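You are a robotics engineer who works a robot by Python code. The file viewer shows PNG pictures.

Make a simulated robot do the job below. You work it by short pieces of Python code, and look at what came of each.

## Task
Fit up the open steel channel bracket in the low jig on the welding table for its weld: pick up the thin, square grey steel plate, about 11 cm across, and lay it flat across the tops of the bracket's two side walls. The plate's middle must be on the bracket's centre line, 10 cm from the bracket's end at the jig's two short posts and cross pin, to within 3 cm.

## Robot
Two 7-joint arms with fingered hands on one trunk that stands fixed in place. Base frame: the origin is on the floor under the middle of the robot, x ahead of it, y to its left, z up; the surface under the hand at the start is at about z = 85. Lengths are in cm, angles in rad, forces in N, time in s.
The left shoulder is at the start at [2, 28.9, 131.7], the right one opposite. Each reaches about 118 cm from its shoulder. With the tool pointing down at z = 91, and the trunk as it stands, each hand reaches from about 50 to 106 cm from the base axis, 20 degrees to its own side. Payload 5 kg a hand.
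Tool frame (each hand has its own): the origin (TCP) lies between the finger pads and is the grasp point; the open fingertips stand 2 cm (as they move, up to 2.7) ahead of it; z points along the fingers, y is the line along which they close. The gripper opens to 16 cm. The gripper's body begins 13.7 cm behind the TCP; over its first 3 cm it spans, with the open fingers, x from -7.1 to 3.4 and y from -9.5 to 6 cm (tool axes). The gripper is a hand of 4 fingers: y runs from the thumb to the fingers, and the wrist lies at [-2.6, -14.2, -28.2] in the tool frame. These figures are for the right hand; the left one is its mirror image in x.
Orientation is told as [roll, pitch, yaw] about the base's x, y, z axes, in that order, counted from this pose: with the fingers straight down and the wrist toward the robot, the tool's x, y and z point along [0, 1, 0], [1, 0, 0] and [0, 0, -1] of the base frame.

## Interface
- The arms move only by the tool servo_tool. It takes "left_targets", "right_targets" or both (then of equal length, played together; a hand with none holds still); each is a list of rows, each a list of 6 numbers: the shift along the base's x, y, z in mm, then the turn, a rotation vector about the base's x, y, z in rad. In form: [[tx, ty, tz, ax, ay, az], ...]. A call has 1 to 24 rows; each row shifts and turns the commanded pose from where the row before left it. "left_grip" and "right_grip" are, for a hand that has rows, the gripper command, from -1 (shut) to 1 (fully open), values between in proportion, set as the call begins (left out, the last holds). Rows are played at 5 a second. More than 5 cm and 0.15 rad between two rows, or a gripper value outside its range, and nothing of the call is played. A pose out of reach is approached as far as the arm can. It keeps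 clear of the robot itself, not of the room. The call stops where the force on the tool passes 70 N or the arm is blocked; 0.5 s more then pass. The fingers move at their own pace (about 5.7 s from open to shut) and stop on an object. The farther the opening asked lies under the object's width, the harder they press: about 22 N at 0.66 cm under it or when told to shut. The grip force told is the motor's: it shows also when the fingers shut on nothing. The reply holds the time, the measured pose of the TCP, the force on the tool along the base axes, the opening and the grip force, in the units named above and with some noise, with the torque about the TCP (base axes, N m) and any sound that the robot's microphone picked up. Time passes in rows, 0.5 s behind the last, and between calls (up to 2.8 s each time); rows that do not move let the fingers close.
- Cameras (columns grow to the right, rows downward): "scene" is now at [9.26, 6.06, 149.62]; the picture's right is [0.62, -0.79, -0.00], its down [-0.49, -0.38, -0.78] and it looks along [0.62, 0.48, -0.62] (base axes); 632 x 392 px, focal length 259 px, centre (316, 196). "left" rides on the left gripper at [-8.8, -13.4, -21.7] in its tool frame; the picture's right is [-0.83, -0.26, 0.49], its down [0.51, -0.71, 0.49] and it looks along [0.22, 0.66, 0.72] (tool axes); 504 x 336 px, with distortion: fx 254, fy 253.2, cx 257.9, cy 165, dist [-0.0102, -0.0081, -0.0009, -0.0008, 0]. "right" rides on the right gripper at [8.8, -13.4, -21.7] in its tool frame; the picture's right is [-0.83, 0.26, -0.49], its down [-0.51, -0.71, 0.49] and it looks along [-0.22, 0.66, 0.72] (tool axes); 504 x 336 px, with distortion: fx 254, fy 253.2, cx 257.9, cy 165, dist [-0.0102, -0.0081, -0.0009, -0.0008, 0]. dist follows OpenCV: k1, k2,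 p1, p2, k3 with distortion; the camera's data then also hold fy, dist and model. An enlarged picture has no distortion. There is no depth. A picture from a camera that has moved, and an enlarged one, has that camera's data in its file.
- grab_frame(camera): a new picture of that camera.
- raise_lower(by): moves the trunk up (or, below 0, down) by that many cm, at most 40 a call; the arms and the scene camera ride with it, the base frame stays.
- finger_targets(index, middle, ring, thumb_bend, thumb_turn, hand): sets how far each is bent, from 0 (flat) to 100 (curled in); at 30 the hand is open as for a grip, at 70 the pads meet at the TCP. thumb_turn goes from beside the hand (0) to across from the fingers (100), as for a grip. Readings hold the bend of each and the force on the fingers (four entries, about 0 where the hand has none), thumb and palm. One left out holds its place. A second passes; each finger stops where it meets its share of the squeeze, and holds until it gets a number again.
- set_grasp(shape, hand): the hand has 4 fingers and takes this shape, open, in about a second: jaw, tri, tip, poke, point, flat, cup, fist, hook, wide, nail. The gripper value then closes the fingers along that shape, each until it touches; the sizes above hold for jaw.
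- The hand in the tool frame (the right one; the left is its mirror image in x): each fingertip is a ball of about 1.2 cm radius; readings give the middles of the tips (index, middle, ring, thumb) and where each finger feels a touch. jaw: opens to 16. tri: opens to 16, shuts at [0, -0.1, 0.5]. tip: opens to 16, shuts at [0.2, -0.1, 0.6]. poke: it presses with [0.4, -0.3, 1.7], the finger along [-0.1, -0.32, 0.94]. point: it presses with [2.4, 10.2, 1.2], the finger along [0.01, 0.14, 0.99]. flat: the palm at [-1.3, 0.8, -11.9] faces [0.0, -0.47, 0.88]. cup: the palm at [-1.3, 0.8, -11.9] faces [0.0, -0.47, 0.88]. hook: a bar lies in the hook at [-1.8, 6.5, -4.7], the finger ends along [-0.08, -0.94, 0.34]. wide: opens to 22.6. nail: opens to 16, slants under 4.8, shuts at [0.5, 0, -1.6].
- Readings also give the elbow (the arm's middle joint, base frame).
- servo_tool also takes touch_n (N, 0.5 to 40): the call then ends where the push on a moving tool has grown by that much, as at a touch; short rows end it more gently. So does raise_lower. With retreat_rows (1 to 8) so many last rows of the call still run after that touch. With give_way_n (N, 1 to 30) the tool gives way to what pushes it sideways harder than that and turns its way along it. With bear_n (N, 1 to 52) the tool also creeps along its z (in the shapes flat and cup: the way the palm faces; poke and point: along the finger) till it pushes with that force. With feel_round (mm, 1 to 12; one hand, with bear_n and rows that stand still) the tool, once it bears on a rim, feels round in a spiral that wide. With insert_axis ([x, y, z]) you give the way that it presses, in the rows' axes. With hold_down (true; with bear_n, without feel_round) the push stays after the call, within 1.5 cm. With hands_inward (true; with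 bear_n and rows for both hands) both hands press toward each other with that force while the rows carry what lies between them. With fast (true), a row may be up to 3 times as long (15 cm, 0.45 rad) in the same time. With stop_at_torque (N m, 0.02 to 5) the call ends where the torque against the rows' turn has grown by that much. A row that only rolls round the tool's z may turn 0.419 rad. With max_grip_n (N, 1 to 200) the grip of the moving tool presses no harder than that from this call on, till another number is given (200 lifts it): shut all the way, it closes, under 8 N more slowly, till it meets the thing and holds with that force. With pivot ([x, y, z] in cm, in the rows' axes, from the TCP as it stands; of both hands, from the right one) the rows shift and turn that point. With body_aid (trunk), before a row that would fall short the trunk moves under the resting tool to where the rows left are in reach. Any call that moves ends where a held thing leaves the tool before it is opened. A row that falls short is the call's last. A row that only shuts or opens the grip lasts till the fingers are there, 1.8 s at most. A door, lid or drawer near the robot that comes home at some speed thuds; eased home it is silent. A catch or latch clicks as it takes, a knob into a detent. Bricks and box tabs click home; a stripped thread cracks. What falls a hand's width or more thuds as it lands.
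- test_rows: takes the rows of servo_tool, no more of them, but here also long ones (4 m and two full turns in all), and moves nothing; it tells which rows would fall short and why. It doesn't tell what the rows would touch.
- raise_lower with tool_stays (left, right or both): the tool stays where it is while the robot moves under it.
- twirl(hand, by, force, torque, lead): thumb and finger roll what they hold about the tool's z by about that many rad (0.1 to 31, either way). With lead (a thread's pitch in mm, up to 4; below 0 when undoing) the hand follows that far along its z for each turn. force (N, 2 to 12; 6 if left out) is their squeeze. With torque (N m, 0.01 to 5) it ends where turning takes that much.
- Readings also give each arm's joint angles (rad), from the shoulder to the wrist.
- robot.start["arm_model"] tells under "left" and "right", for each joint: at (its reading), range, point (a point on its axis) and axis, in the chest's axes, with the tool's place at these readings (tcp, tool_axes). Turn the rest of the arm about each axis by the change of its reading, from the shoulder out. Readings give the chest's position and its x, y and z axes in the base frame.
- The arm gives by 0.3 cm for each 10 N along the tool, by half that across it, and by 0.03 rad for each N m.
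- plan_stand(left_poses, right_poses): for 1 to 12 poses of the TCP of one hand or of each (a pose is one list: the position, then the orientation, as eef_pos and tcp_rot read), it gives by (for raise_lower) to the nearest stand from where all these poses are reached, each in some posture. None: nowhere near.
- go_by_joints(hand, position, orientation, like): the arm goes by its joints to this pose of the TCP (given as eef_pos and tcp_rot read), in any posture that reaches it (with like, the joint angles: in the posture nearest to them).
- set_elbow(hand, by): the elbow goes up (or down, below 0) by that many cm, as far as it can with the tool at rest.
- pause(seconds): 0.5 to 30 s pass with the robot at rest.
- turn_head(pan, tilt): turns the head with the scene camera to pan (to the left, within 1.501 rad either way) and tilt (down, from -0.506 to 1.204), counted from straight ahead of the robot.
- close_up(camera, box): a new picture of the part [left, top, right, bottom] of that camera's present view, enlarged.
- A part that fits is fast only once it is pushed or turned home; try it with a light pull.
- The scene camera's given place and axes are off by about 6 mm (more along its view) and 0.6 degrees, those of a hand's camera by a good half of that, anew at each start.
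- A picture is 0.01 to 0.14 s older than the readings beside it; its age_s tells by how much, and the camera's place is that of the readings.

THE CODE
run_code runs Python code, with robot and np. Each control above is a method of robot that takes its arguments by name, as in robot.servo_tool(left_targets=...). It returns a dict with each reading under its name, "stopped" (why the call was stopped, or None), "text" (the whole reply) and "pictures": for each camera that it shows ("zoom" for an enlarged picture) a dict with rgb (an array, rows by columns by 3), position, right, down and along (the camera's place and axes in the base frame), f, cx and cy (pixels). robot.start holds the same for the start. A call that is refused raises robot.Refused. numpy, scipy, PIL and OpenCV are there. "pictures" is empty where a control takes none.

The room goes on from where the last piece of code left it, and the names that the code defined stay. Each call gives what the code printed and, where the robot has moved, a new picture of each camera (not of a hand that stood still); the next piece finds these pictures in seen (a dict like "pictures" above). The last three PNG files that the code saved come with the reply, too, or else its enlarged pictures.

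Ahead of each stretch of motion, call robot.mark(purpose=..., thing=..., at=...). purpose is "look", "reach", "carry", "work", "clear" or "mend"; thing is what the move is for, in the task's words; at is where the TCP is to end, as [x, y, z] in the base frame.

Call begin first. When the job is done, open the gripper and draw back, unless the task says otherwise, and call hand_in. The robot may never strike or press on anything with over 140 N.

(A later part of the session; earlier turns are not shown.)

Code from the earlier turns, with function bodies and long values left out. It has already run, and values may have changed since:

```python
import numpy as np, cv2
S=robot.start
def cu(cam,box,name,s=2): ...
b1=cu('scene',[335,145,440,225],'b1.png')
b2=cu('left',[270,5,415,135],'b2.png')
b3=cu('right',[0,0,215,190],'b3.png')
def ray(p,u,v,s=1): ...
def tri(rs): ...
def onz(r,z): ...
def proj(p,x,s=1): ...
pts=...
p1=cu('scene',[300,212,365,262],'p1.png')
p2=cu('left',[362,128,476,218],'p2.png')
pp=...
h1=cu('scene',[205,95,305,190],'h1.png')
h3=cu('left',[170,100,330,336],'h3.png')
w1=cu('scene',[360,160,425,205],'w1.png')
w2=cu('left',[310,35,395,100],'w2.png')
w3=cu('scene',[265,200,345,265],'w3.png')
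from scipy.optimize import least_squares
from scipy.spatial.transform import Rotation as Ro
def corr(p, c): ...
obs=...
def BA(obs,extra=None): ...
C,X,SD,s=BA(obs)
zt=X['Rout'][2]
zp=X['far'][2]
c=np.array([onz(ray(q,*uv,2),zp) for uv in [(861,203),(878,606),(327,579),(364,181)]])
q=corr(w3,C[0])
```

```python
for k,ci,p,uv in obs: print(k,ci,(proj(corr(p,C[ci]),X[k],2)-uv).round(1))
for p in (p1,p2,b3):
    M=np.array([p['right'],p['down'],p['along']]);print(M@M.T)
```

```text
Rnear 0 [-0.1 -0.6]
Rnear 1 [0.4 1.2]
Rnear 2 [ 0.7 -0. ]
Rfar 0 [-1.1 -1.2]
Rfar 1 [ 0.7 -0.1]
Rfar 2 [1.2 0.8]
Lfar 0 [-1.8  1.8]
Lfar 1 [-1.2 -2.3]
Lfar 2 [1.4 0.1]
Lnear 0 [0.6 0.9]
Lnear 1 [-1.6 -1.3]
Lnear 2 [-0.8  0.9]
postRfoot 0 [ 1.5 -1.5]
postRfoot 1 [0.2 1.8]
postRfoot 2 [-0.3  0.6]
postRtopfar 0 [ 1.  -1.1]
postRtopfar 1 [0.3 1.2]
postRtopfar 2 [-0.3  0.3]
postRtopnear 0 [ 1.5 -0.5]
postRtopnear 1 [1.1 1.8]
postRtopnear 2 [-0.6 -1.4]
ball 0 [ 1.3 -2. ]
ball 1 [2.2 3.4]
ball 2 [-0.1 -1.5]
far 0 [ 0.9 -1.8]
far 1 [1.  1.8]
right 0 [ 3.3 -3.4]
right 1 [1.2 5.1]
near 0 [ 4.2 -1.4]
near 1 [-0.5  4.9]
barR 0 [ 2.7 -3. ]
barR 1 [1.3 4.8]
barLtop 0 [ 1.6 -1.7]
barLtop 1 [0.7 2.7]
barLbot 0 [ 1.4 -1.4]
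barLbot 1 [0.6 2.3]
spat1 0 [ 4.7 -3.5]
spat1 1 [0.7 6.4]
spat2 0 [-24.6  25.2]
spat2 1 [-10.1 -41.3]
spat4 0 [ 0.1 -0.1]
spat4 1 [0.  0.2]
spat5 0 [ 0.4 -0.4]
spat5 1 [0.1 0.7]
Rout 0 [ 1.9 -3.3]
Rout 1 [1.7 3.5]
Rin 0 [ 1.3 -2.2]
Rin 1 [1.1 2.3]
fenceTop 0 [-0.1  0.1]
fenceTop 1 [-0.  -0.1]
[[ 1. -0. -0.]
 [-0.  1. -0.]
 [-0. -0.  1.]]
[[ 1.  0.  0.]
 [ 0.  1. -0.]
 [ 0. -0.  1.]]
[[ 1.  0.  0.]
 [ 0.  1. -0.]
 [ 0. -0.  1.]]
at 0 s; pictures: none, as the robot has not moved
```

```python
obs=[o for o in obs if o[0]!='spat2']
C,X,SD,s=BA(obs)
print(C,s.cost)
for k in X: print(k,X[k],SD[k])
zp=X['far'][2]
q=corr(p1,C[0]);c=np.array([onz(ray(q,*uv,2),zp) for uv in [(861,203),(878,606),(327,579),(364,181)]]);print(c,c.mean(0))
for i in range(4):
    d=c[(i+1)%4]-c[i];print(np.linalg.norm(d).round(2),np.degrees(np.arctan2(d[1],d[0])).round(1))
q=corr(w3,C[0]);print('fence',onz(ray(q,384,626,2),zp-.6),onz(ray(q,845,208,2),zp-.6),onz(ray(q,371,526,2),X['fenceTop'][2]))
for yaw in (-0.97,0.6):
    print(robot.plan_stand(left_poses=[[59.4,38,87.5,0,0,yaw],[59.4,38,100,0,0,yaw],[91.3,34.2,101,0,0,0],[91.3,34.2,95.3,0,0,0]])['text'])
    print(robot.test_rows(left_targets=[[76,-219,-130,0,0,yaw],[0,0,-100,0,0,0],[0,0,130,0,0,0],[319,-38,0,0,0,-yaw],[0,0,-50,0,0,0]])['text'])
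print(robot.test_rows(left_targets=[[76,-219,-130,0,0,.6],[0,0,-100,0,0,0],[0,0,130,0,0,0],[319,-38,0,0,0,.97],[0,0,-50,0,0,0]])['text'])
```

```text
[[ 0.677  0.178  0.686  0.001  0.004 -0.005]
 [-0.053  0.191 -0.22  -0.002  0.     0.002]
 [ 0.03  -0.083 -0.08  -0.001  0.002  0.001]] 7.6407261217278295
Lfar [114.09   39.84   92.724] [0.725 0.286 0.443]
Lnear [81.413 39.654 92.72 ] [0.412 0.236 0.424]
Rfar [114.213  28.844  92.722] [0.721 0.27  0.44 ]
Rin [81.457 28.817 92.647] [0.41  0.223 0.423]
Rnear [81.369 28.614 92.716] [0.412 0.224 0.435]
Rout [81.431 28.369 92.679] [0.41  0.223 0.422]
ball [89.343 17.716 84.901] [0.508 0.266 0.515]
barLbot [68.841 38.802 84.893] [0.336 0.228 0.488]
barLtop [68.795 38.795 85.564] [0.335 0.227 0.481]
barR [68.771 34.673 85.574] [0.332 0.221 0.477]
far [67.413 36.654 85.451] [0.32  0.222 0.468]
fenceTop [65.67  46.115 88.899] [0.318 0.244 0.463]
near [51.787 39.275 85.458] [0.242 0.221 0.467]
postRfoot [76.642 30.633 85.172] [0.386 0.227 0.488]
postRtopfar [80.818 30.598 94.347] [0.402 0.221 0.411]
postRtopnear [76.911 30.584 94.164] [0.37  0.217 0.408]
right [58.009 30.225 85.457] [0.267 0.216 0.467]
spat1 [53.337 32.353 84.912] [0.249 0.215 0.47 ]
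spat4 [66.301 43.943 84.895] [0.324 0.241 0.493]
spat5 [67.544 44.171 84.802] [0.333 0.243 0.496]
[[67.41  36.638 85.451]
 [58.034 30.234 85.451]
 [51.789 39.284 85.451]
 [61.157 45.689 85.451]] [59.598 37.961 85.451]
11.35 -145.7
11.0 124.6
11.35 34.4
11.0 -55.4
fence [45.709 45.903 84.851] [65.807 46.006 84.851] [45.577 45.829 88.899]
by: 0.0
every row is in reach
left fingertips at the last pose, as now bent (base frame): [[100.3, 33.1, 95.1], [100.4, 36.1, 95.0], [100.5, 39.0, 95.6], [81.9, 34.2, 95.3]]
by: 0.0
every row is in reach
left fingertips at the last pose, as now bent (base frame): [[100.3, 33.1, 95.1], [100.4, 36.1, 95.0], [100.5, 39.0, 95.6], [81.9, 34.2, 95.3]]
left hand would fall short: row 4, 5 (row 4: the arm is stretched; short by 0.7 cm and 0.017 rad; no clear posture reaches the last pose from here; it does with the tool turned by [0.0, -0.524, 0.0] rad about the base axes; with body_aid the robot looks for a place from which the rows are in reach)
left fingertips at the last pose, as now bent (base frame): [[92.3, 43.3, 95.1], [89.3, 43.4, 95.0], [86.4, 43.5, 95.6], [91.2, 24.9, 95.3]]
at 0 s; pictures: scene
```

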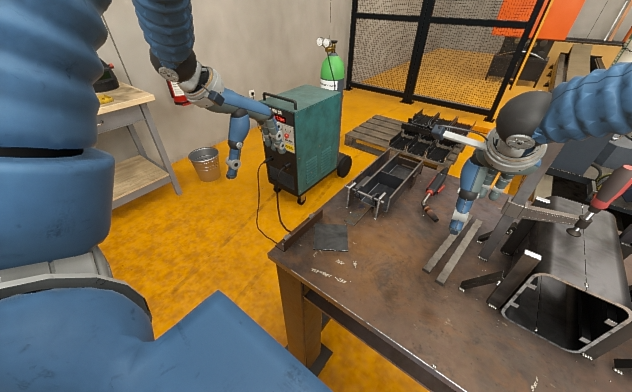

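```python
R0=np.array([[0,1,0],[1,0,0],[0,0,-1.]]).T
def Rt(r): return Ro.from_euler('xyz',r['left_tcp_rot']).as_matrix()@R0
def tips(r): return np.array(r['left_eef_pos'])+np.array(r['left_fingertips'])@Rt(r).T
def show(r):
    print('stopped',r['stopped'])
    print('\n'.join(l for l in r['text'].split('\n') if not l.startswith(('right_','chest','head','trunk'))))
    print('tips base',tips(r).round(2).tolist())
def ease(n):
    t=np.linspace(0,1,n+1); return t*t*(3-2*t)
def rows_to(r,pos,rot,n,via=None):
    a=np.array(r['left_eef_pos']);b=np.array(pos,float);s=ease(n)
    ctrl=[a]+[np.array(v,float) for v in (via or [])]+[b]
    from math import comb
    m=len(ctrl)-1
    Pp=sum(comb(m,i)*((1-s)**(m-i)*s**i)[:,None]*ctrl[i] for i in range(m+1))
    rv=(Ro.from_euler('xyz',rot)*Ro.from_euler('xyz',r['left_tcp_rot']).inv()).as_rotvec()
    return np.c_[np.diff(Pp,axis=0)*10,np.diff(s)[:,None]*rv].tolist()
ip=tri([ray(corr(h1,C[0]),477,577,2),ray(corr(h3,C[1]),608,540,2)]);print('thumb IP disc',Rt(S).T@(ip[0]-S['left_eef_pos']),ip[1])
YAW=np.radians(-55.55)
ty=np.array([np.cos(YAW),np.sin(YAW),0])
goal=np.array([59.6,37.96,93.5])+0.4*ty
robot.mark(purpose='reach',thing='thin square grey steel plate',at=[59.8,37.6,87.3])
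r=robot.set_grasp(shape='tri',hand='left');show(r)
rows=rows_to(r,goal,[0,0,YAW],13,via=[[goal[0],goal[1],105]])
print(np.array(rows))
r=robot.servo_tool(left_targets=rows,left_grip=0.56);show(r)
```

```text
thumb IP disc [-1.57  -8.535 -2.623] [0.04, 0.04]
stopped None
clock: 0.9
left_eef_pos: [51.84, 59.97, 110.43]
left_tcp_rot: [-0.001, 0.0, 0.0]
left_force: [-1.0, -0.3, 0.1]
left_torque: [0.03, 0.0, -0.01]
left_grip_width: 15.76
left_finger_force: 0.0
left_shape: tri
left_bend: [31.0, 30.0, 94.0, 30.0, 97.0]
left_finger forces: [0.0, 0.0, 0.1, 0.1, 0.0, 0.1]
left_fingertips: [[-1.47, 9.11, 0.57], [1.68, 9.17, 0.52], [4.6, -1.13, -8.41], [-0.05, -9.28, 0.32]]
left_joint angles: [2.637, 0.105, -0.855, 2.107, -1.604, 0.723, 1.101]
left_elbow: [25.25, 36.29, 169.1]
tips base [[60.95, 58.5, 109.86], [61.01, 61.65, 109.91], [50.71, 64.58, 118.84], [42.56, 59.92, 110.11]]
[[  2.667  -7.461  -1.846   0.     -0.     -0.016]
 [  7.187 -20.103  -5.321   0.     -0.     -0.045]
 [ 10.279 -28.753  -8.623   0.     -0.     -0.069]
 [ 11.857 -33.166 -11.821   0.     -0.     -0.088]
 [ 12.022 -33.63  -14.836   0.     -0.     -0.101]
 [ 11.022 -30.832 -17.481   0.     -0.     -0.109]
 [  9.197 -25.726 -19.496   0.     -0.     -0.112]
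 [  6.935 -19.4   -20.587   0.     -0.     -0.109]
 [  4.626 -12.941 -20.457   0.     -0.     -0.101]
 [  2.611  -7.304 -18.848   0.     -0.     -0.088]
 [  1.135  -3.175 -15.573   0.     -0.     -0.069]
 [  0.302  -0.844 -10.554   0.     -0.     -0.045]
 [  0.023  -0.063  -3.856   0.     -0.     -0.016]]
stopped None
clock: 4.9
left_eef_pos: [59.76, 37.47, 93.66]
left_tcp_rot: [0.003, 0.001, -0.97]
left_force: [0.5, -0.3, -0.3]
left_torque: [-0.02, 0.02, 0.02]
left_grip_width: 12.54
left_finger_force: 0.0
left_shape: tri
left_bend: [39.0, 39.0, 95.0, 39.0, 98.0]
left_finger forces: [0.1, 0.0, 0.0, 0.0, 0.1, 0.0]
left_fingertips: [[-1.52, 7.54, 0.52], [1.57, 7.48, 0.61], [4.47, -1.22, -8.69], [0.0, -7.6, 0.48]]
left_joint angles: [2.274, 0.106, -0.422, 1.894, -1.709, 0.881, 0.588]
left_elbow: [37.85, 35.22, 157.91]
left joints allow a turn about the tool's z of: [2.618, -1.745]
tips base [[62.77, 30.39, 93.13], [65.28, 32.19, 93.05], [62.74, 40.98, 102.36], [55.46, 43.74, 93.19]]
at 5 s; pictures: scene, left
```

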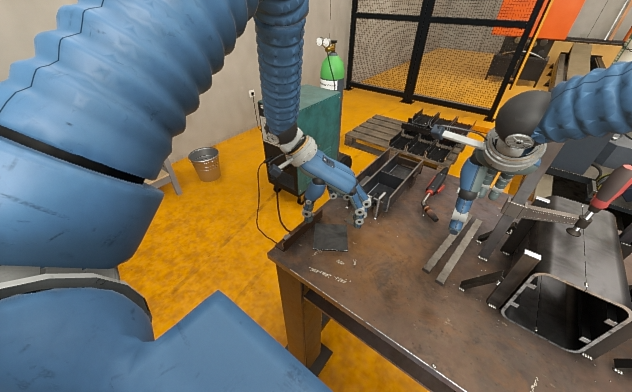

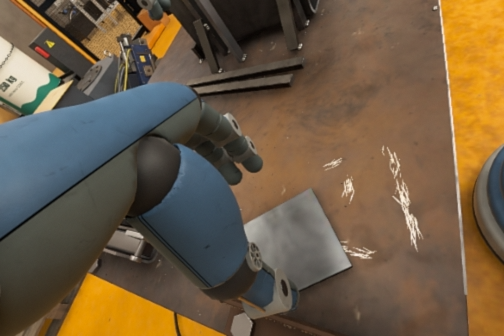

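```python
g1=cu('left',[225,175,375,336],'g1.png')
g2=cu('scene',[280,175,385,260],'g2.png')
for k in ('right','near','far','spat1'): print(k,proj(corr(g1,C[1]),X[k],2),proj(corr(g2,C[0]),X[k],2))
for t in tips(r): print(proj(corr(g1,C[1]),t,2),proj(corr(g2,C[0]),t,2))
```

```text
g1.png {'position': array([ 44.86,  43.46, 115.46]), 'right': array([-0.834, -0.259, -0.488]), 'down': array([ 0.016,  0.872, -0.49 ]), 'along': array([ 0.552, -0.416, -0.723]), 'f': 514.0, 'cx': 165.1, 'cy': -20.4, 'age_s': 0.106, 'rgb': (332, 504, 3)}
g2.png {'position': array([  9.36,   5.94, 149.59]), 'right': array([ 0.616, -0.788, -0.003]), 'down': array([-0.492, -0.381, -0.783]), 'along': array([ 0.616,  0.484, -0.622]), 'f': 1196.3, 'cx': 239.9, 'cy': 96.8, 'age_s': 0.122, 'rgb': (392, 632, 3)}
right [542.927  50.826] [774.499 697.254]
near [705.26  366.375] [450.534 681.155]
far [266.263 204.003] [764.555 459.44 ]
spat1 [681.022 126.271] [642.899 763.858]
[311.147 -54.526] [866.19  454.482]
[231.598  -1.879] [858.393 392.274]
[-59.428 174.817] [615.453 112.563]
[425.    475.122] [414.025 400.959]
at 5 s; pictures: g1.png, g2.png
```

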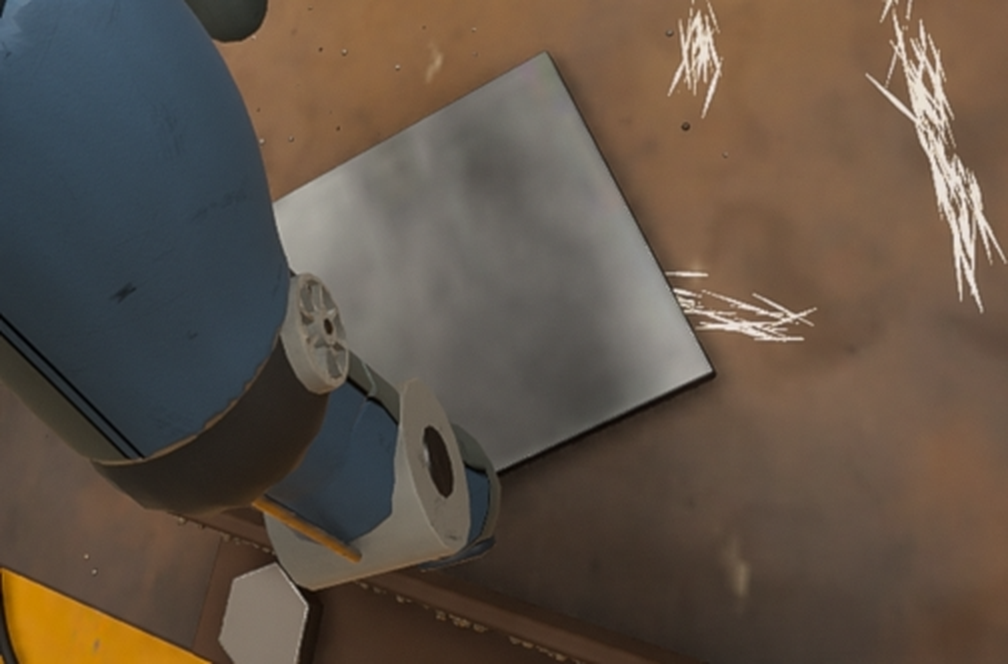

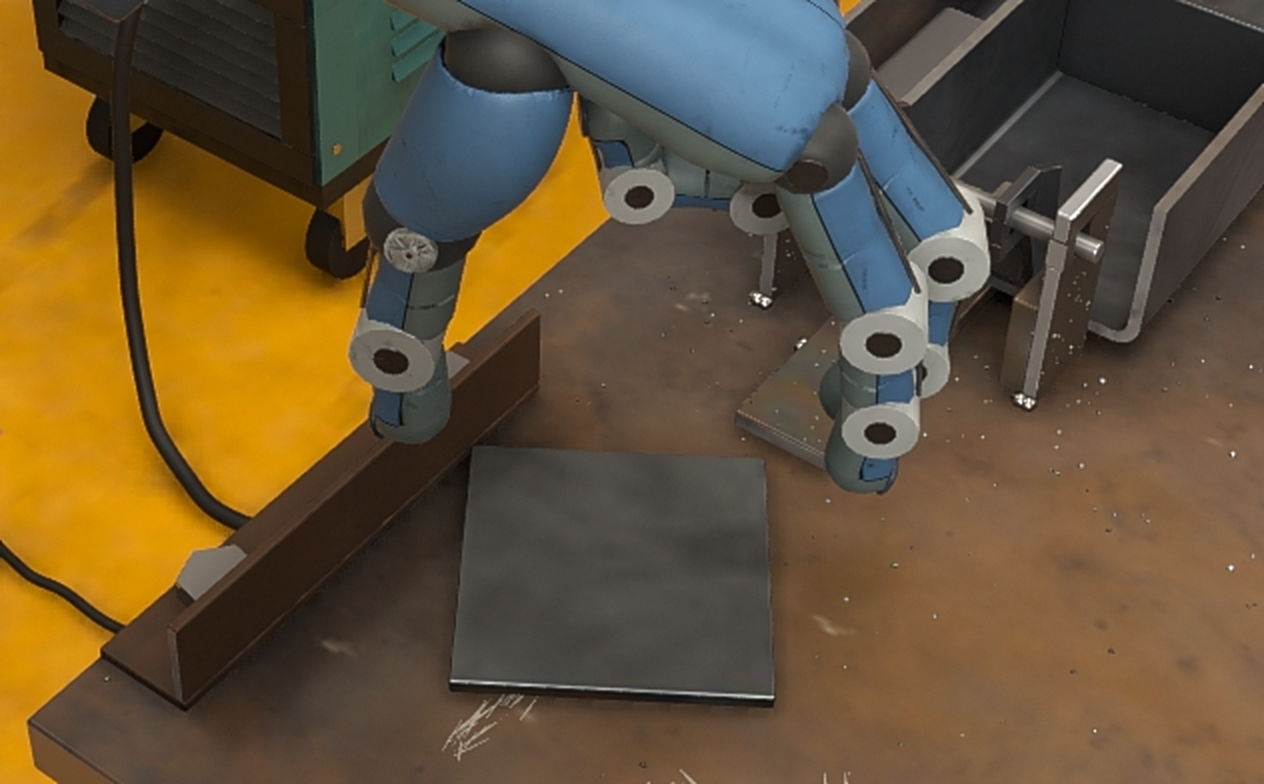

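```python
obs+=[('right',1,g1,(546,52)),('near',1,g1,(714,371)),('spat1',1,g1,(686,127)),('ip0',0,h1,(477,577)),('ip0',1,h3,(608,540)),('ip1',0,g2,(390,361)),('ip1',1,g1,(438,461)),('mcp1',0,g2,(409,250)),('mcp1',1,g1,(329,327))]
C,X,SD,s=BA(obs)
print(C,s.cost)
for k in X: print(k,X[k],SD[k])
zp=X['far'][2]
q=corr(p1,C[0]);c=np.array([onz(ray(q,*uv,2),zp) for uv in [(861,203),(878,606),(327,579),(364,181)]]);print(c,c.mean(0))
for i in range(4):
    d=c[(i+1)%4]-c[i];print(np.linalg.norm(d).round(2),np.degrees(np.arctan2(d[1],d[0])).round(1))
q=corr(w3,C[0]);print('fence',onz(ray(q,384,626,2),zp-.6),onz(ray(q,845,208,2),zp-.6),onz(ray(q,371,526,2),X['fenceTop'][2]))
print('ip tool',Rt(r).T@(X['ip1']-r['left_eef_pos']))
print('plate in tool',(c-r['left_eef_pos'])@Rt(r))
```

```text
[[ 0.564  0.143  0.674  0.001  0.004 -0.004]
 [-0.172  0.271 -0.193 -0.003  0.001  0.003]
 [-0.055 -0.1   -0.12  -0.002  0.001  0.001]] 9.720006606110523
Lfar [114.019  39.968  92.681] [0.573 0.227 0.363]
Lnear [81.357 39.791 92.686] [0.315 0.152 0.349]
Rfar [114.138  28.97   92.678] [0.577 0.235 0.359]
Rin [81.406 28.951 92.602] [0.309 0.167 0.341]
Rnear [81.319 28.746 92.671] [0.314 0.17  0.354]
Rout [81.38  28.502 92.634] [0.309 0.169 0.341]
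ball [89.29  17.844 84.844] [0.395 0.231 0.409]
barLbot [68.787 38.946 84.851] [0.23  0.121 0.385]
barLtop [68.741 38.938 85.522] [0.229 0.12  0.381]
barR [68.718 34.814 85.529] [0.228 0.13  0.378]
far [67.363 36.797 85.403] [0.212 0.122 0.367]
fenceTop [65.619 46.262 88.866] [0.209 0.11  0.369]
ip0 [ 43.28   58.497 112.986] [0.123 0.13  0.292]
ip1 [53.879 43.554 96.298] [0.162 0.097 0.356]
mcp1 [ 53.387  42.288 101.936] [0.165 0.1   0.308]
near [51.718 39.435 85.409] [0.114 0.087 0.366]
postRfoot [76.585 30.769 85.126] [0.287 0.16  0.389]
postRtopfar [80.77  30.732 94.302] [0.304 0.163 0.336]
postRtopnear [76.864 30.718 94.12 ] [0.276 0.156 0.332]
right [57.965 30.365 85.408] [0.159 0.132 0.366]
spat1 [53.285 32.492 84.867] [0.129 0.117 0.369]
spat4 [66.248 44.091 84.856] [0.214 0.112 0.389]
spat5 [67.49  44.318 84.763] [0.223 0.115 0.391]
[[67.358 36.783 85.403]
 [57.978 30.374 85.403]
 [51.731 39.435 85.403]
 [61.104 45.845 85.403]] [59.543 38.109 85.403]
11.36 -145.7
11.01 124.6
11.36 34.4
11.01 -55.4
fence [45.646 46.064 84.803] [65.755 46.161 84.803] [45.509 45.981 88.866]
ip tool [-1.404 -8.346 -2.634]
plate in tool [[ 5.855  4.871  8.27 ]
 [-5.506  4.854  8.235]
 [-5.537 -6.152  8.246]
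 [ 5.818 -6.14   8.28 ]]
at 5 s; pictures: none, as the robot has not moved
```

```python
pc=c.mean(0)
YAW=np.radians(-50.0)
ty=np.array([np.cos(YAW),np.sin(YAW),0]);tx=np.array([-np.sin(YAW),np.cos(YAW),0])
G=pc+0.68*ty-0.25*tx
d=G-np.array(r['left_eef_pos']);print(G,d)
rv=(Ro.from_euler('xyz',[0,0,YAW])*Ro.from_euler('xyz',r['left_tcp_rot']).inv()).as_rotvec()
dz=[-8,-10,-12,-12,-12,-6,-3,-2,-2,-2,-2,-2,-2,-2]
w=[.3,.4,.3]+[0]*11
rows=[[d[0]*10*a,d[1]*10*a,z,*(rv*a)] for a,z in zip(w,dz)]
robot.mark(purpose='reach',thing='thin square grey steel plate',at=[G[0],G[1],86.6])
r=robot.servo_tool(left_targets=rows,touch_n=3);show(r)
g1=cu('left',[190,100,370,336],'g1.png')
g2=cu('scene',[285,195,375,265],'g2.png')
```

```text
[59.788 37.428 85.403] [ 0.028 -0.042 -8.257]
stopped stopped in row 10 (left hand): the force on the tool changed by as much as was asked; the commanded pose now lies on the row's line, as far along as the tool got
clock: 8.7
left_eef_pos: [59.65, 37.59, 87.19]
left_tcp_rot: [0.0, 0.009, -0.875]
left_force: [-0.1, -0.2, 2.2]
left_torque: [0.09, 0.09, -0.05]
left_grip_width: 12.52
left_finger_force: 0.1
left_shape: tri
left_bend: [39.0, 39.0, 95.0, 39.0, 98.0]
left_finger forces: [0.0, 0.1, 0.0, 0.1, 1.8, 0.0]
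left_fingertips: [[-1.52, 7.54, 0.52], [1.57, 7.48, 0.61], [4.47, -1.22, -8.69], [0.0, -7.6, 0.48]]
left_touch: [-, -, -, [-0.04, -7.61, 1.68]]
left_joint angles: [2.171, 0.157, -0.361, 1.887, -1.546, 0.792, 0.483]
left_elbow: [39.94, 37.14, 153.84]
left joints allow a turn about the tool's z of: [2.618, -1.745]
stopped in row 10 (left hand): the force on the tool changed by as much as was asked; the commanded pose now lies on the row's line, as far along as the tool got
tips base [[63.31, 30.83, 86.6], [65.65, 32.86, 86.51], [62.35, 41.33, 95.89], [54.78, 43.43, 86.78]]
g1.png {'position': array([ 44.51,  41.99, 108.99]), 'right': array([-0.808, -0.333, -0.485]), 'down': array([-0.069,  0.872, -0.484]), 'along': array([ 0.584, -0.358, -0.728]), 'f': 352.2, 'cx': 220.6, 'cy': 90.6, 'age_s': 0.11, 'rgb': (332, 504, 3)}
g2.png {'position': array([  9.39,   5.95, 149.64]), 'right': array([ 0.616, -0.788, -0.003]), 'down': array([-0.492, -0.381, -0.783]), 'along': array([ 0.616,  0.484, -0.622]), 'f': 1452.7, 'cx': 237.6, 'cy': 5.6, 'age_s': 0.126, 'rgb': (392, 632, 3)}
at 9 s; pictures: scene, left, g1.png, g2.png
```

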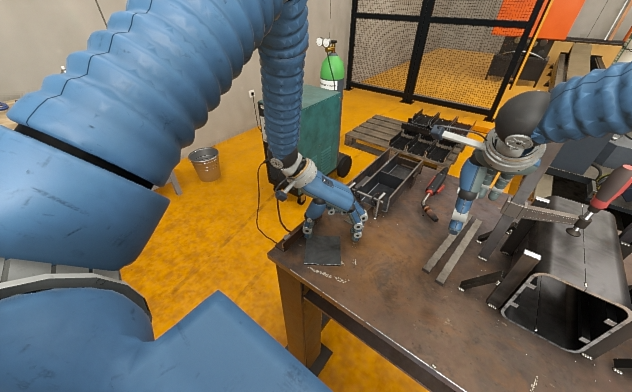

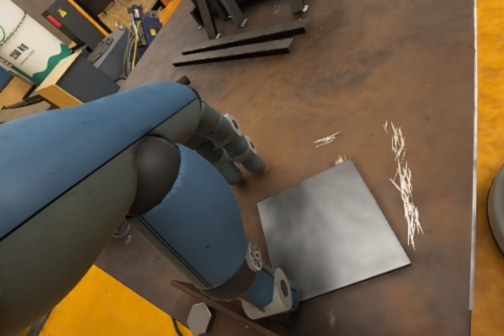

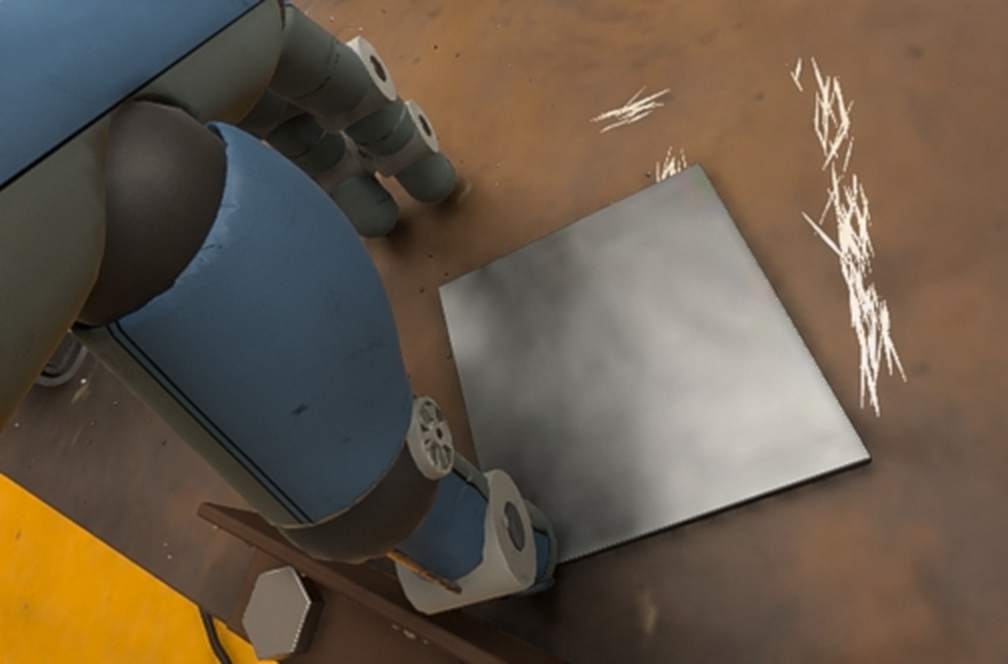

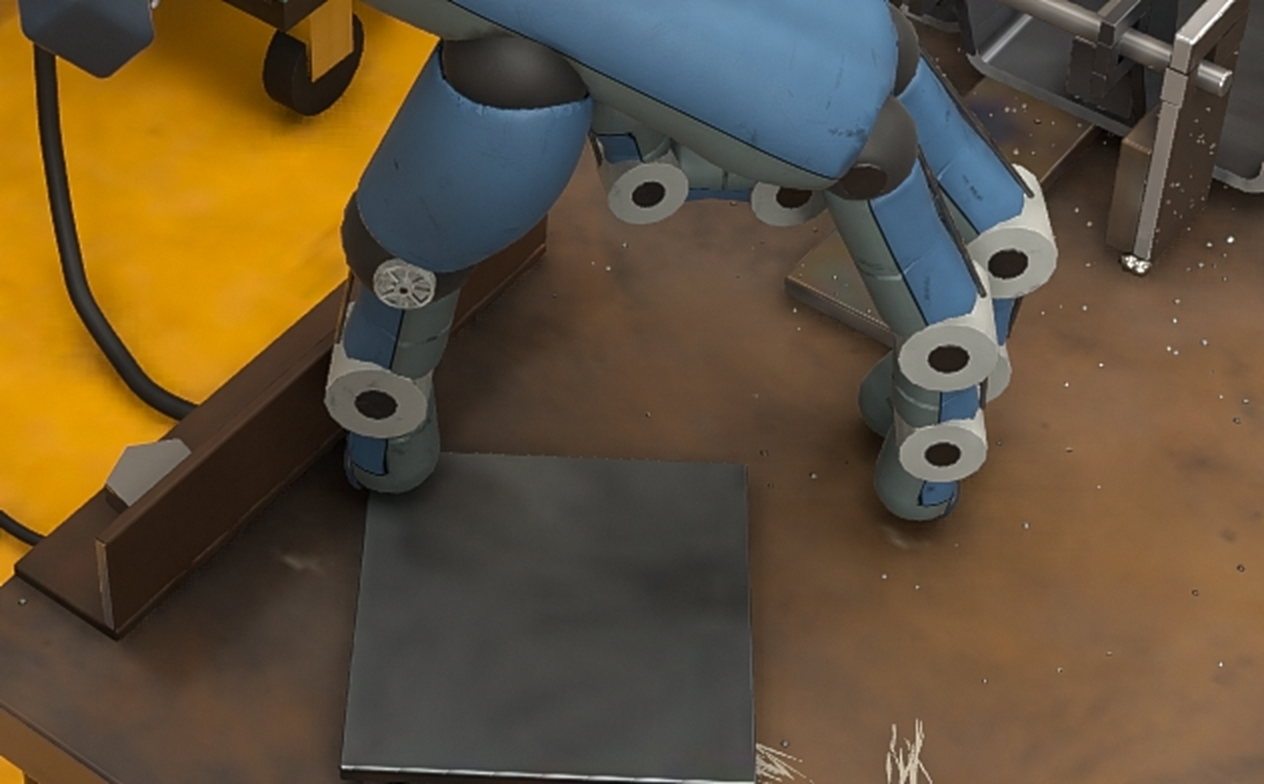

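```python
print(r['text'])
n1=cu('scene',[290,222,360,275],'n1.png')
n2=cu('left',[245,145,425,315],'n2.png')
print('touch',np.array(r['left_eef_pos'])+Rt(r)@np.array([-0.04,-7.61,1.68]))
```

```text
clock: 8.7
left_eef_pos: [59.65, 37.59, 87.19]
left_tcp_rot: [0.0, 0.009, -0.875]
left_force: [-0.1, -0.2, 2.2]
left_torque: [0.09, 0.09, -0.05]
left_grip_width: 12.52
left_finger_force: 0.1
left_shape: tri
left_bend: [39.0, 39.0, 95.0, 39.0, 98.0]
left_finger forces: [0.0, 0.1, 0.0, 0.1, 1.8, 0.0]
left_fingertips: [[-1.52, 7.54, 0.52], [1.57, 7.48, 0.61], [4.47, -1.22, -8.69], [0.0, -7.6, 0.48]]
left_touch: [-, -, -, [-0.04, -7.61, 1.68]]
left_joint angles: [2.171, 0.157, -0.361, 1.887, -1.546, 0.792, 0.483]
left_elbow: [39.94, 37.14, 153.84]
right_eef_pos: [73.31, 6.43, 105.97]
right_tcp_rot: [-0.002, 0.004, -0.001]
right_force: [0.2, 0.7, -0.8]
right_torque: [-0.01, -0.01, -0.02]
right_grip_width: 15.95
right_finger_force: 0.0
right_shape: jaw
right_bend: [30.0, 30.0, 30.0, 30.0, 97.0]
right_finger forces: [0.1, 0.0, 0.1, 0.0, 0.1, 0.1]
right_fingertips: [[1.05, 9.09, 0.43], [-1.89, 9.15, 0.56], [-4.8, 9.3, -0.04], [-0.05, -9.26, 0.26]]
right_joint angles: [2.194, 0.016, 0.829, 1.606, 1.501, 0.831, -1.513]
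right_elbow: [39.78, -26.99, 155.85]
left joints allow a turn about the tool's z of: [2.618, -1.745]
trunk travel left (down, up): [-31.9, 37.1]
chest position: [1.03, 0.33, 131.58]
chest axes: [[1.0, 0.0, -0.0082], [0.0, 1.0, -0.0023], [0.0082, 0.0023, 1.0]]
head pan, tilt: [0.663, 0.663]
stopped in row 10 (left hand): the force on the tool changed by as much as was asked; the commanded pose now lies on the row's line, as far along as the tool got
n1.png {'position': array([  9.39,   5.95, 149.64]), 'right': array([ 0.616, -0.788, -0.003]), 'down': array([-0.492, -0.381, -0.783]), 'along': array([ 0.616,  0.484, -0.622]), 'f': 1918.6, 'cx': 249.4, 'cy': -192.3, 'age_s': 0.126, 'rgb': (392, 632, 3)}
n2.png {'position': array([ 44.51,  41.99, 108.99]), 'right': array([-0.808, -0.333, -0.485]), 'down': array([-0.069,  0.872, -0.484]), 'along': array([ 0.584, -0.358, -0.728]), 'f': 486.6, 'cx': 101.4, 'cy': 38.3, 'age_s': 0.11, 'rgb': (332, 504, 3)}
touch [54.732 43.417 85.579]
at 9 s; pictures: n1.png, n2.png
```

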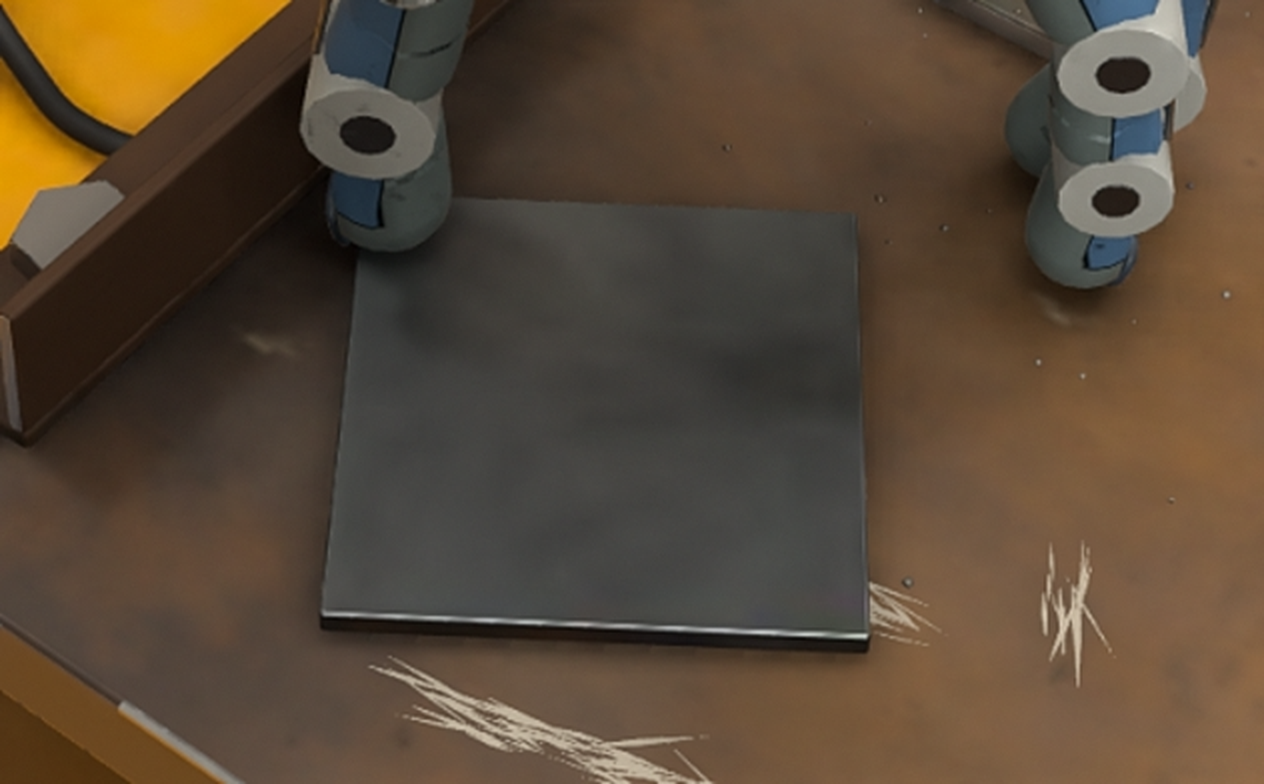

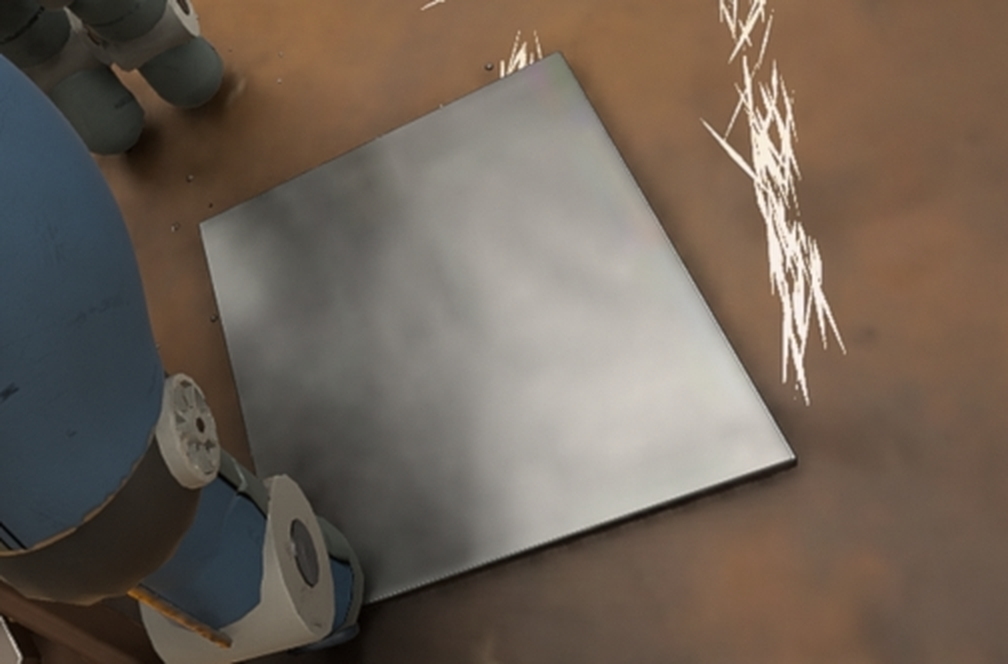

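```python
obs+=[('far2',0,n1,(856,214)),('far2',1,n2,(200,224)),('right2',0,n1,(870,636)),('right2',1,n2,(560,52)),('near2',0,n1,(321,612)),('near2',1,n2,(795,457)),('spat1',0,n1,(908,582)),('spat1',1,n2,(489,67))]
ex=lambda X,C:[(X[k][2]-85.58)/.08 for k in('far2','right2','near2','far')]
C,X,SD,s=BA(obs,ex)
print(C,s.cost)
for k in ('far2','right2','near2','far','right','near','spat1','Rin','Rout','Rfar','Lfar','Lnear'): print(k,X[k],SD[k])
pc=(X['far2']+X['near2'])/2
a=X['far2']-X['right2'];b=X['near2']-X['right2']
print(pc,np.linalg.norm(a),np.linalg.norm(b),np.degrees(np.arctan2(a[1],a[0])),np.degrees(np.arctan2(b[1],b[0])))
```

```text
[[-0.616  0.07   1.124  0.003  0.011 -0.008]
 [-0.433  1.393  0.351  0.009  0.01  -0.017]
 [-0.321 -0.199 -0.793 -0.     0.     0.002]] 2413.461034691636
far2 [61.364 36.318 85.461] [0.131 0.104 0.067]
right2 [52.204 29.801 85.424] [0.099 0.1   0.061]
near2 [45.897 38.689 85.501] [0.079 0.079 0.063]
far [66.954 37.124 85.955] [0.135 0.11  0.059]
right [57.661 30.829 85.982] [0.107 0.1   0.06 ]
near [51.465 39.758 85.997] [0.083 0.079 0.064]
spat1 [53.75  31.84  84.691] [0.095 0.092 0.072]
Rin [80.901 29.446 93.199] [0.193 0.142 0.106]
Rout [80.879 29.002 93.234] [0.193 0.142 0.106]
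Rfar [113.737  29.448  93.257] [0.387 0.217 0.142]
Lfar [113.471  40.392  93.257] [0.387 0.222 0.149]
Lnear [80.81  40.19  93.219] [0.208 0.146 0.131]
[53.631 37.504 85.481] 11.241297712797094 10.89899870223816 35.42939446505056 125.35863141593106
at 9 s; pictures: none, as the robot has not moved
```

```python
obs=obs[:-2]+[('spat6',0,n1,(908,582)),('spat6',1,n2,(489,67))]
C,X,SD,s=BA(obs,ex)
print(C,s.cost)
for k in ('far2','right2','near2','far','right','near','spat1','spat6','Rin','Rout','Rfar','Lfar','Lnear'): print(k,X[k],SD[k])
pc=(X['far2']+X['near2'])/2
a=X['far2']-X['right2'];b=X['near2']-X['right2']
print(pc,np.linalg.norm(a),np.linalg.norm(b),np.degrees(np.arctan2(a[1],a[0])),np.degrees(np.arctan2(b[1],b[0])))
```

```text
[[ 0.533  0.058  0.85   0.001  0.003 -0.003]
 [-0.191  0.237 -0.181 -0.003  0.002  0.003]
 [-0.13  -0.114 -0.221 -0.002  0.     0.001]] 11.537517421590843
far2 [61.447 35.734 85.539] [0.132 0.106 0.068]
right2 [52.132 29.169 85.559] [0.1   0.102 0.062]
near2 [45.798 38.146 85.595] [0.08  0.08  0.064]
far [67.238 36.841 85.625] [0.136 0.112 0.061]
right [57.876 30.438 85.634] [0.109 0.101 0.062]
near [51.666 39.465 85.638] [0.084 0.08  0.066]
spat1 [53.218 32.558 85.104] [0.095 0.092 0.085]
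spat6 [54.131 29.497 84.981] [0.11  0.103 0.097]
Rin [81.216 29.021 92.79 ] [0.195 0.143 0.108]
Rout [81.19  28.574 92.822] [0.195 0.144 0.108]
Rfar [113.784  29.028  92.864] [0.386 0.218 0.144]
Lfar [113.674  39.979  92.868] [0.387 0.224 0.151]
Lnear [81.169 39.813 92.88 ] [0.21  0.148 0.134]
[53.623 36.94  85.567] 11.396031343536523 10.987390068829747 35.17736666101535 125.20423840474666
at 9 s; pictures: none, as the robot has not moved
```

```python
YAW=np.radians(-54.8)
ty=np.array([np.cos(YAW),np.sin(YAW),0]);tx=np.array([-np.sin(YAW),np.cos(YAW),0])
G=pc+0.2*ty
robot.mark(purpose='mend',thing='thin square grey steel plate',at=[G[0],G[1],86.7])
a0=np.array(r['left_eef_pos'])
rows=rows_to(r,[G[0],G[1],87.8],[0,0,YAW],8,via=[[a0[0],a0[1],90],[G[0],G[1],90]])
r=robot.servo_tool(left_targets=rows);show(r)
g1=cu('left',[190,100,370,336],'g1.png')
g2=cu('scene',[275,205,365,275],'g2.png')
for k in ('right2','near2','far2'): print(k,proj(corr(g1,C[1]),X[k],2),proj(corr(g2,C[0]),X[k],2))
print('plate centre in tool',(pc-r['left_eef_pos'])@Rt(r))
```

```text
stopped None
clock: 10.7
left_eef_pos: [53.84, 36.54, 87.88]
left_tcp_rot: [-0.004, -0.01, -0.952]
left_force: [-0.2, 0.4, -0.4]
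left_torque: [-0.02, 0.03, 0.02]
left_grip_width: 12.55
left_finger_force: 0.1
left_shape: tri
left_bend: [39.0, 39.0, 95.0, 39.0, 99.0]
left_finger forces: [0.1, 0.0, 0.0, 0.1, 0.1, 0.0]
left_fingertips: [[-1.52, 7.54, 0.52], [1.57, 7.48, 0.61], [4.47, -1.22, -8.69], [0.0, -7.6, 0.48]]
left_joint angles: [2.217, 0.183, -0.382, 2.023, -1.545, 0.827, 0.321]
left_elbow: [39.1, 38.32, 155.35]
left joints allow a turn about the tool's z of: [2.618, -1.92]
tips base [[56.98, 29.51, 87.44], [59.46, 31.35, 87.34], [56.75, 40.22, 96.54], [49.43, 42.73, 87.32]]
g1.png {'position': array([ 38.8 ,  42.56, 109.58]), 'right': array([-0.829, -0.278, -0.486]), 'down': array([ 0.002,  0.867, -0.499]), 'along': array([ 0.56 , -0.414, -0.718]), 'f': 352.2, 'cx': 220.6, 'cy': 90.6, 'age_s': 0.117, 'rgb': (332, 504, 3)}
g2.png {'position': array([  9.35,   5.97, 149.65]), 'right': array([ 0.616, -0.788, -0.003]), 'down': array([-0.491, -0.381, -0.783]), 'along': array([ 0.616,  0.484, -0.622]), 'f': 1452.7, 'cx': 293.6, 'cy': -50.4, 'age_s': 0.133, 'rgb': (392, 632, 3)}
right2 [545.546 183.083] [868.82  672.403]
near2 [662.362 419.54 ] [453.112 654.4  ]
far2 [334.109 305.688] [858.429 352.035]
plate centre in tool [ 0.064 -0.475  2.308]
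at 11 s; pictures: scene, left, g1.png, g2.png
```

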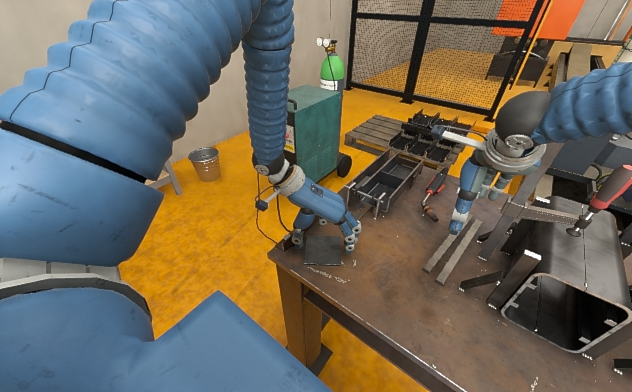

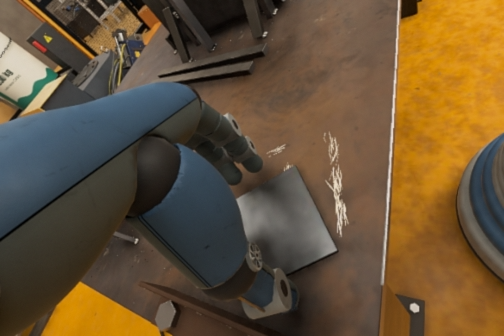

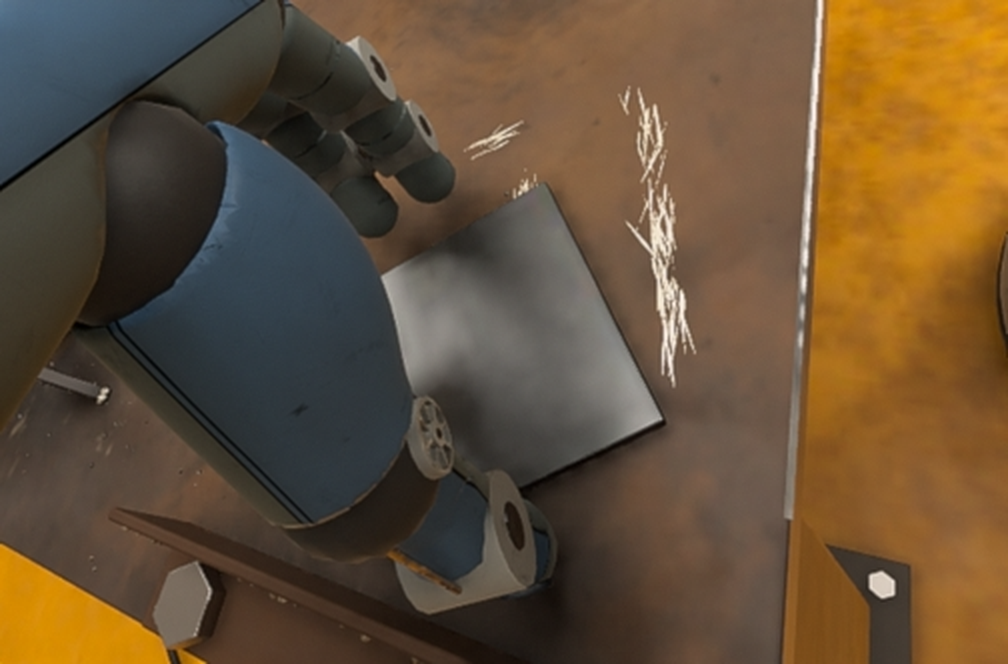

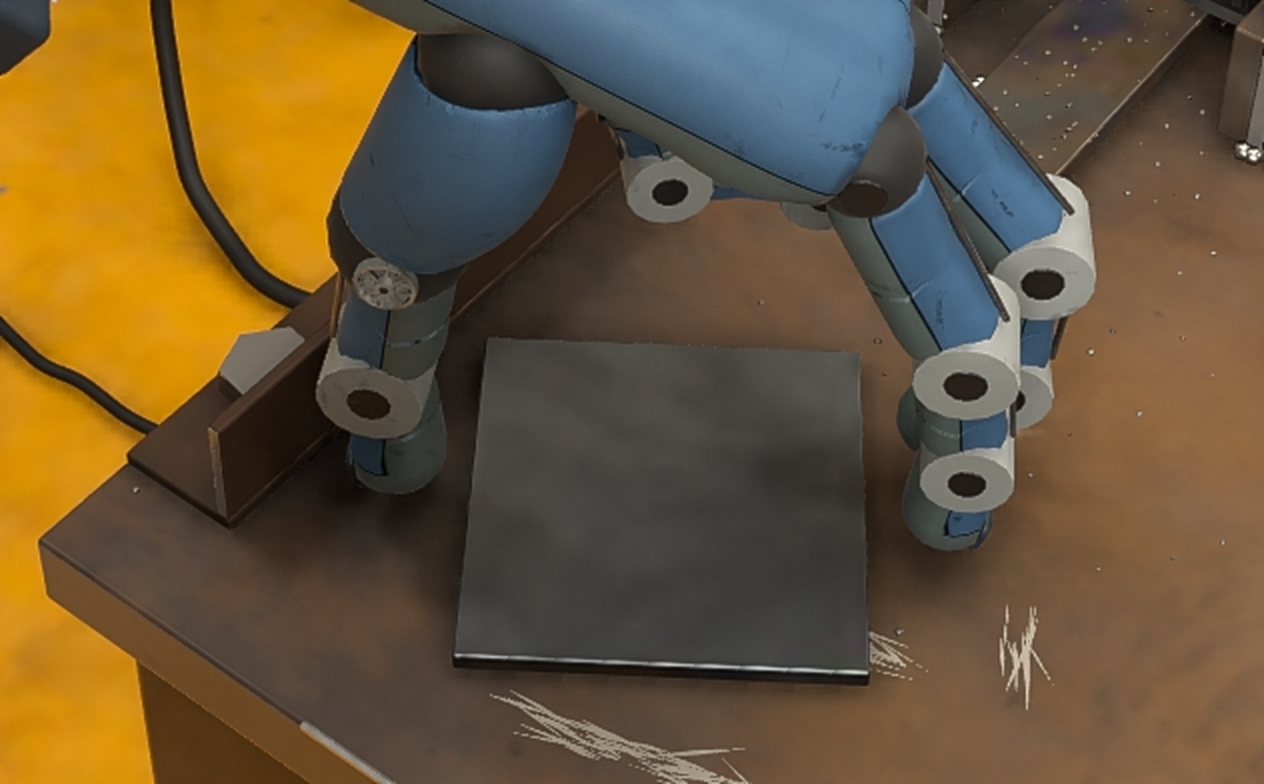

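```python
robot.mark(purpose='reach',thing='thin square grey steel plate',at=[pc[0],pc[1],86.7])
d=-0.3*ty
w=[.4,.4,.2,0,0,0,0,0];dz=[-3,-3,-2,-2,-1.5,-1.5,-1.5,-1.5]
rv=np.array([0.003,0.005,-0.003])
rows=[[d[0]*10*a,d[1]*10*a,z,*(rv*a)] for a,z in zip(w,dz)]
r=robot.servo_tool(left_targets=rows,touch_n=4);show(r)
print('plate centre in tool',(pc-r['left_eef_pos'])@Rt(r))
```

```text
stopped stopped in row 6 (left hand): the force on the tool changed by as much as was asked; the commanded pose now lies on the row's line, as far along as the tool got
clock: 12.5
left_eef_pos: [53.65, 36.84, 87.0]
left_tcp_rot: [-0.002, -0.01, -0.952]
left_force: [-0.8, 0.5, 0.4]
left_torque: [-0.03, -0.07, 0.01]
left_grip_width: 12.49
left_finger_force: 0.0
left_shape: tri
left_bend: [39.0, 39.0, 95.0, 39.0, 98.0]
left_finger forces: [0.0, 0.7, 0.0, 0.1, 0.0, 0.1]
left_fingertips: [[-1.52, 7.54, 0.52], [1.42, 7.51, 0.6], [4.47, -1.22, -8.69], [0.0, -7.6, 0.48]]
left_touch: [-, [2.19, 7.44, 2.14], -, -]
left_joint angles: [2.199, 0.194, -0.379, 2.016, -1.534, 0.829, 0.302]
left_elbow: [39.29, 38.89, 155.02]
left joints allow a turn about the tool's z of: [2.618, -1.92]
stopped in row 6 (left hand): the force on the tool changed by as much as was asked; the commanded pose now lies on the row's line, as far along as the tool got
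tips base [[56.79, 29.81, 86.56], [59.17, 31.54, 86.47], [56.55, 40.51, 95.67], [49.24, 43.03, 86.44]]
plate centre in tool [ 0.039 -0.112  1.432]
at 12 s; pictures: scene, left
```

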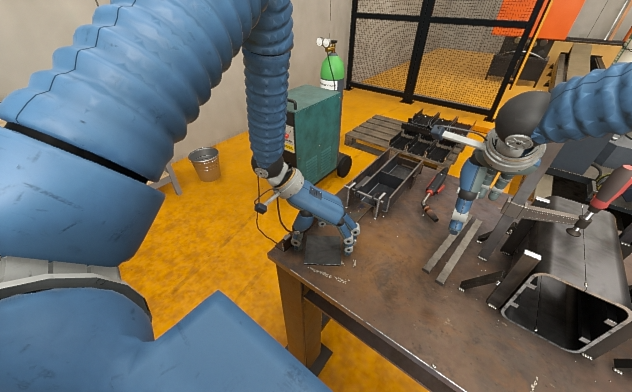

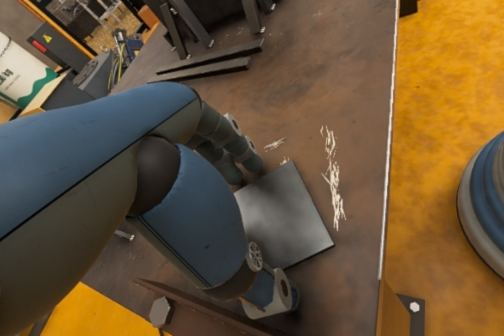

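```python
Z=[0]*6
r=robot.servo_tool(left_targets=[Z]*4,bear_n=5);show(r)
if r['left_finger forces'][4]>0.5 and r['left_eef_pos'][2]>86.4:
    r=robot.servo_tool(left_targets=[Z]*7,bear_n=5,left_grip=-1);show(r)
g1=cu('left',[190,100,370,336],'g1.png')
g2=cu('scene',[275,205,365,275],'g2.png')
```

```text
stopped None
clock: 13.5
left_eef_pos: [53.64, 36.79, 86.96]
left_tcp_rot: [-0.001, -0.014, -0.957]
left_force: [-2.0, 0.5, 5.1]
left_mean force: [-0.61, 0.23, 4.7]
left_torque: [-0.22, -0.24, -0.09]
left_grip_width: 12.57
left_finger_force: 0.1
left_shape: tri
left_bend: [39.0, 39.0, 95.0, 39.0, 98.0]
left_finger forces: [0.1, 4.9, 0.0, 0.0, 0.1, 0.1]
left_fingertips: [[-1.52, 7.54, 0.52], [1.5, 7.41, 0.71], [4.47, -1.22, -8.69], [0.0, -7.6, 0.48]]
left_touch: [-, [2.16, 7.53, 2.1], -, -]
left_joint angles: [2.197, 0.194, -0.379, 2.014, -1.536, 0.831, 0.298]
left_elbow: [38.97, 38.73, 154.83]
left joints allow a turn about the tool's z of: [2.618, -1.92]
tips base [[56.74, 29.75, 86.55], [59.14, 31.59, 86.35], [56.53, 40.47, 95.63], [49.27, 43.0, 86.37]]
g1.png {'position': array([ 38.56,  42.8 , 108.44]), 'right': array([-0.828, -0.275, -0.489]), 'down': array([ 0.008,  0.866, -0.5  ]), 'along': array([ 0.561, -0.418, -0.714]), 'f': 352.2, 'cx': 220.6, 'cy': 90.6, 'age_s': 0.125, 'rgb': (332, 504, 3)}
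g2.png {'position': array([  9.27,   5.95, 149.66]), 'right': array([ 0.616, -0.788, -0.003]), 'down': array([-0.491, -0.381, -0.783]), 'along': array([ 0.616,  0.484, -0.622]), 'f': 1452.7, 'cx': 293.6, 'cy': -50.4, 'age_s': 0.107, 'rgb': (392, 632, 3)}
at 14 s; pictures: scene, g1.png, g2.png
```

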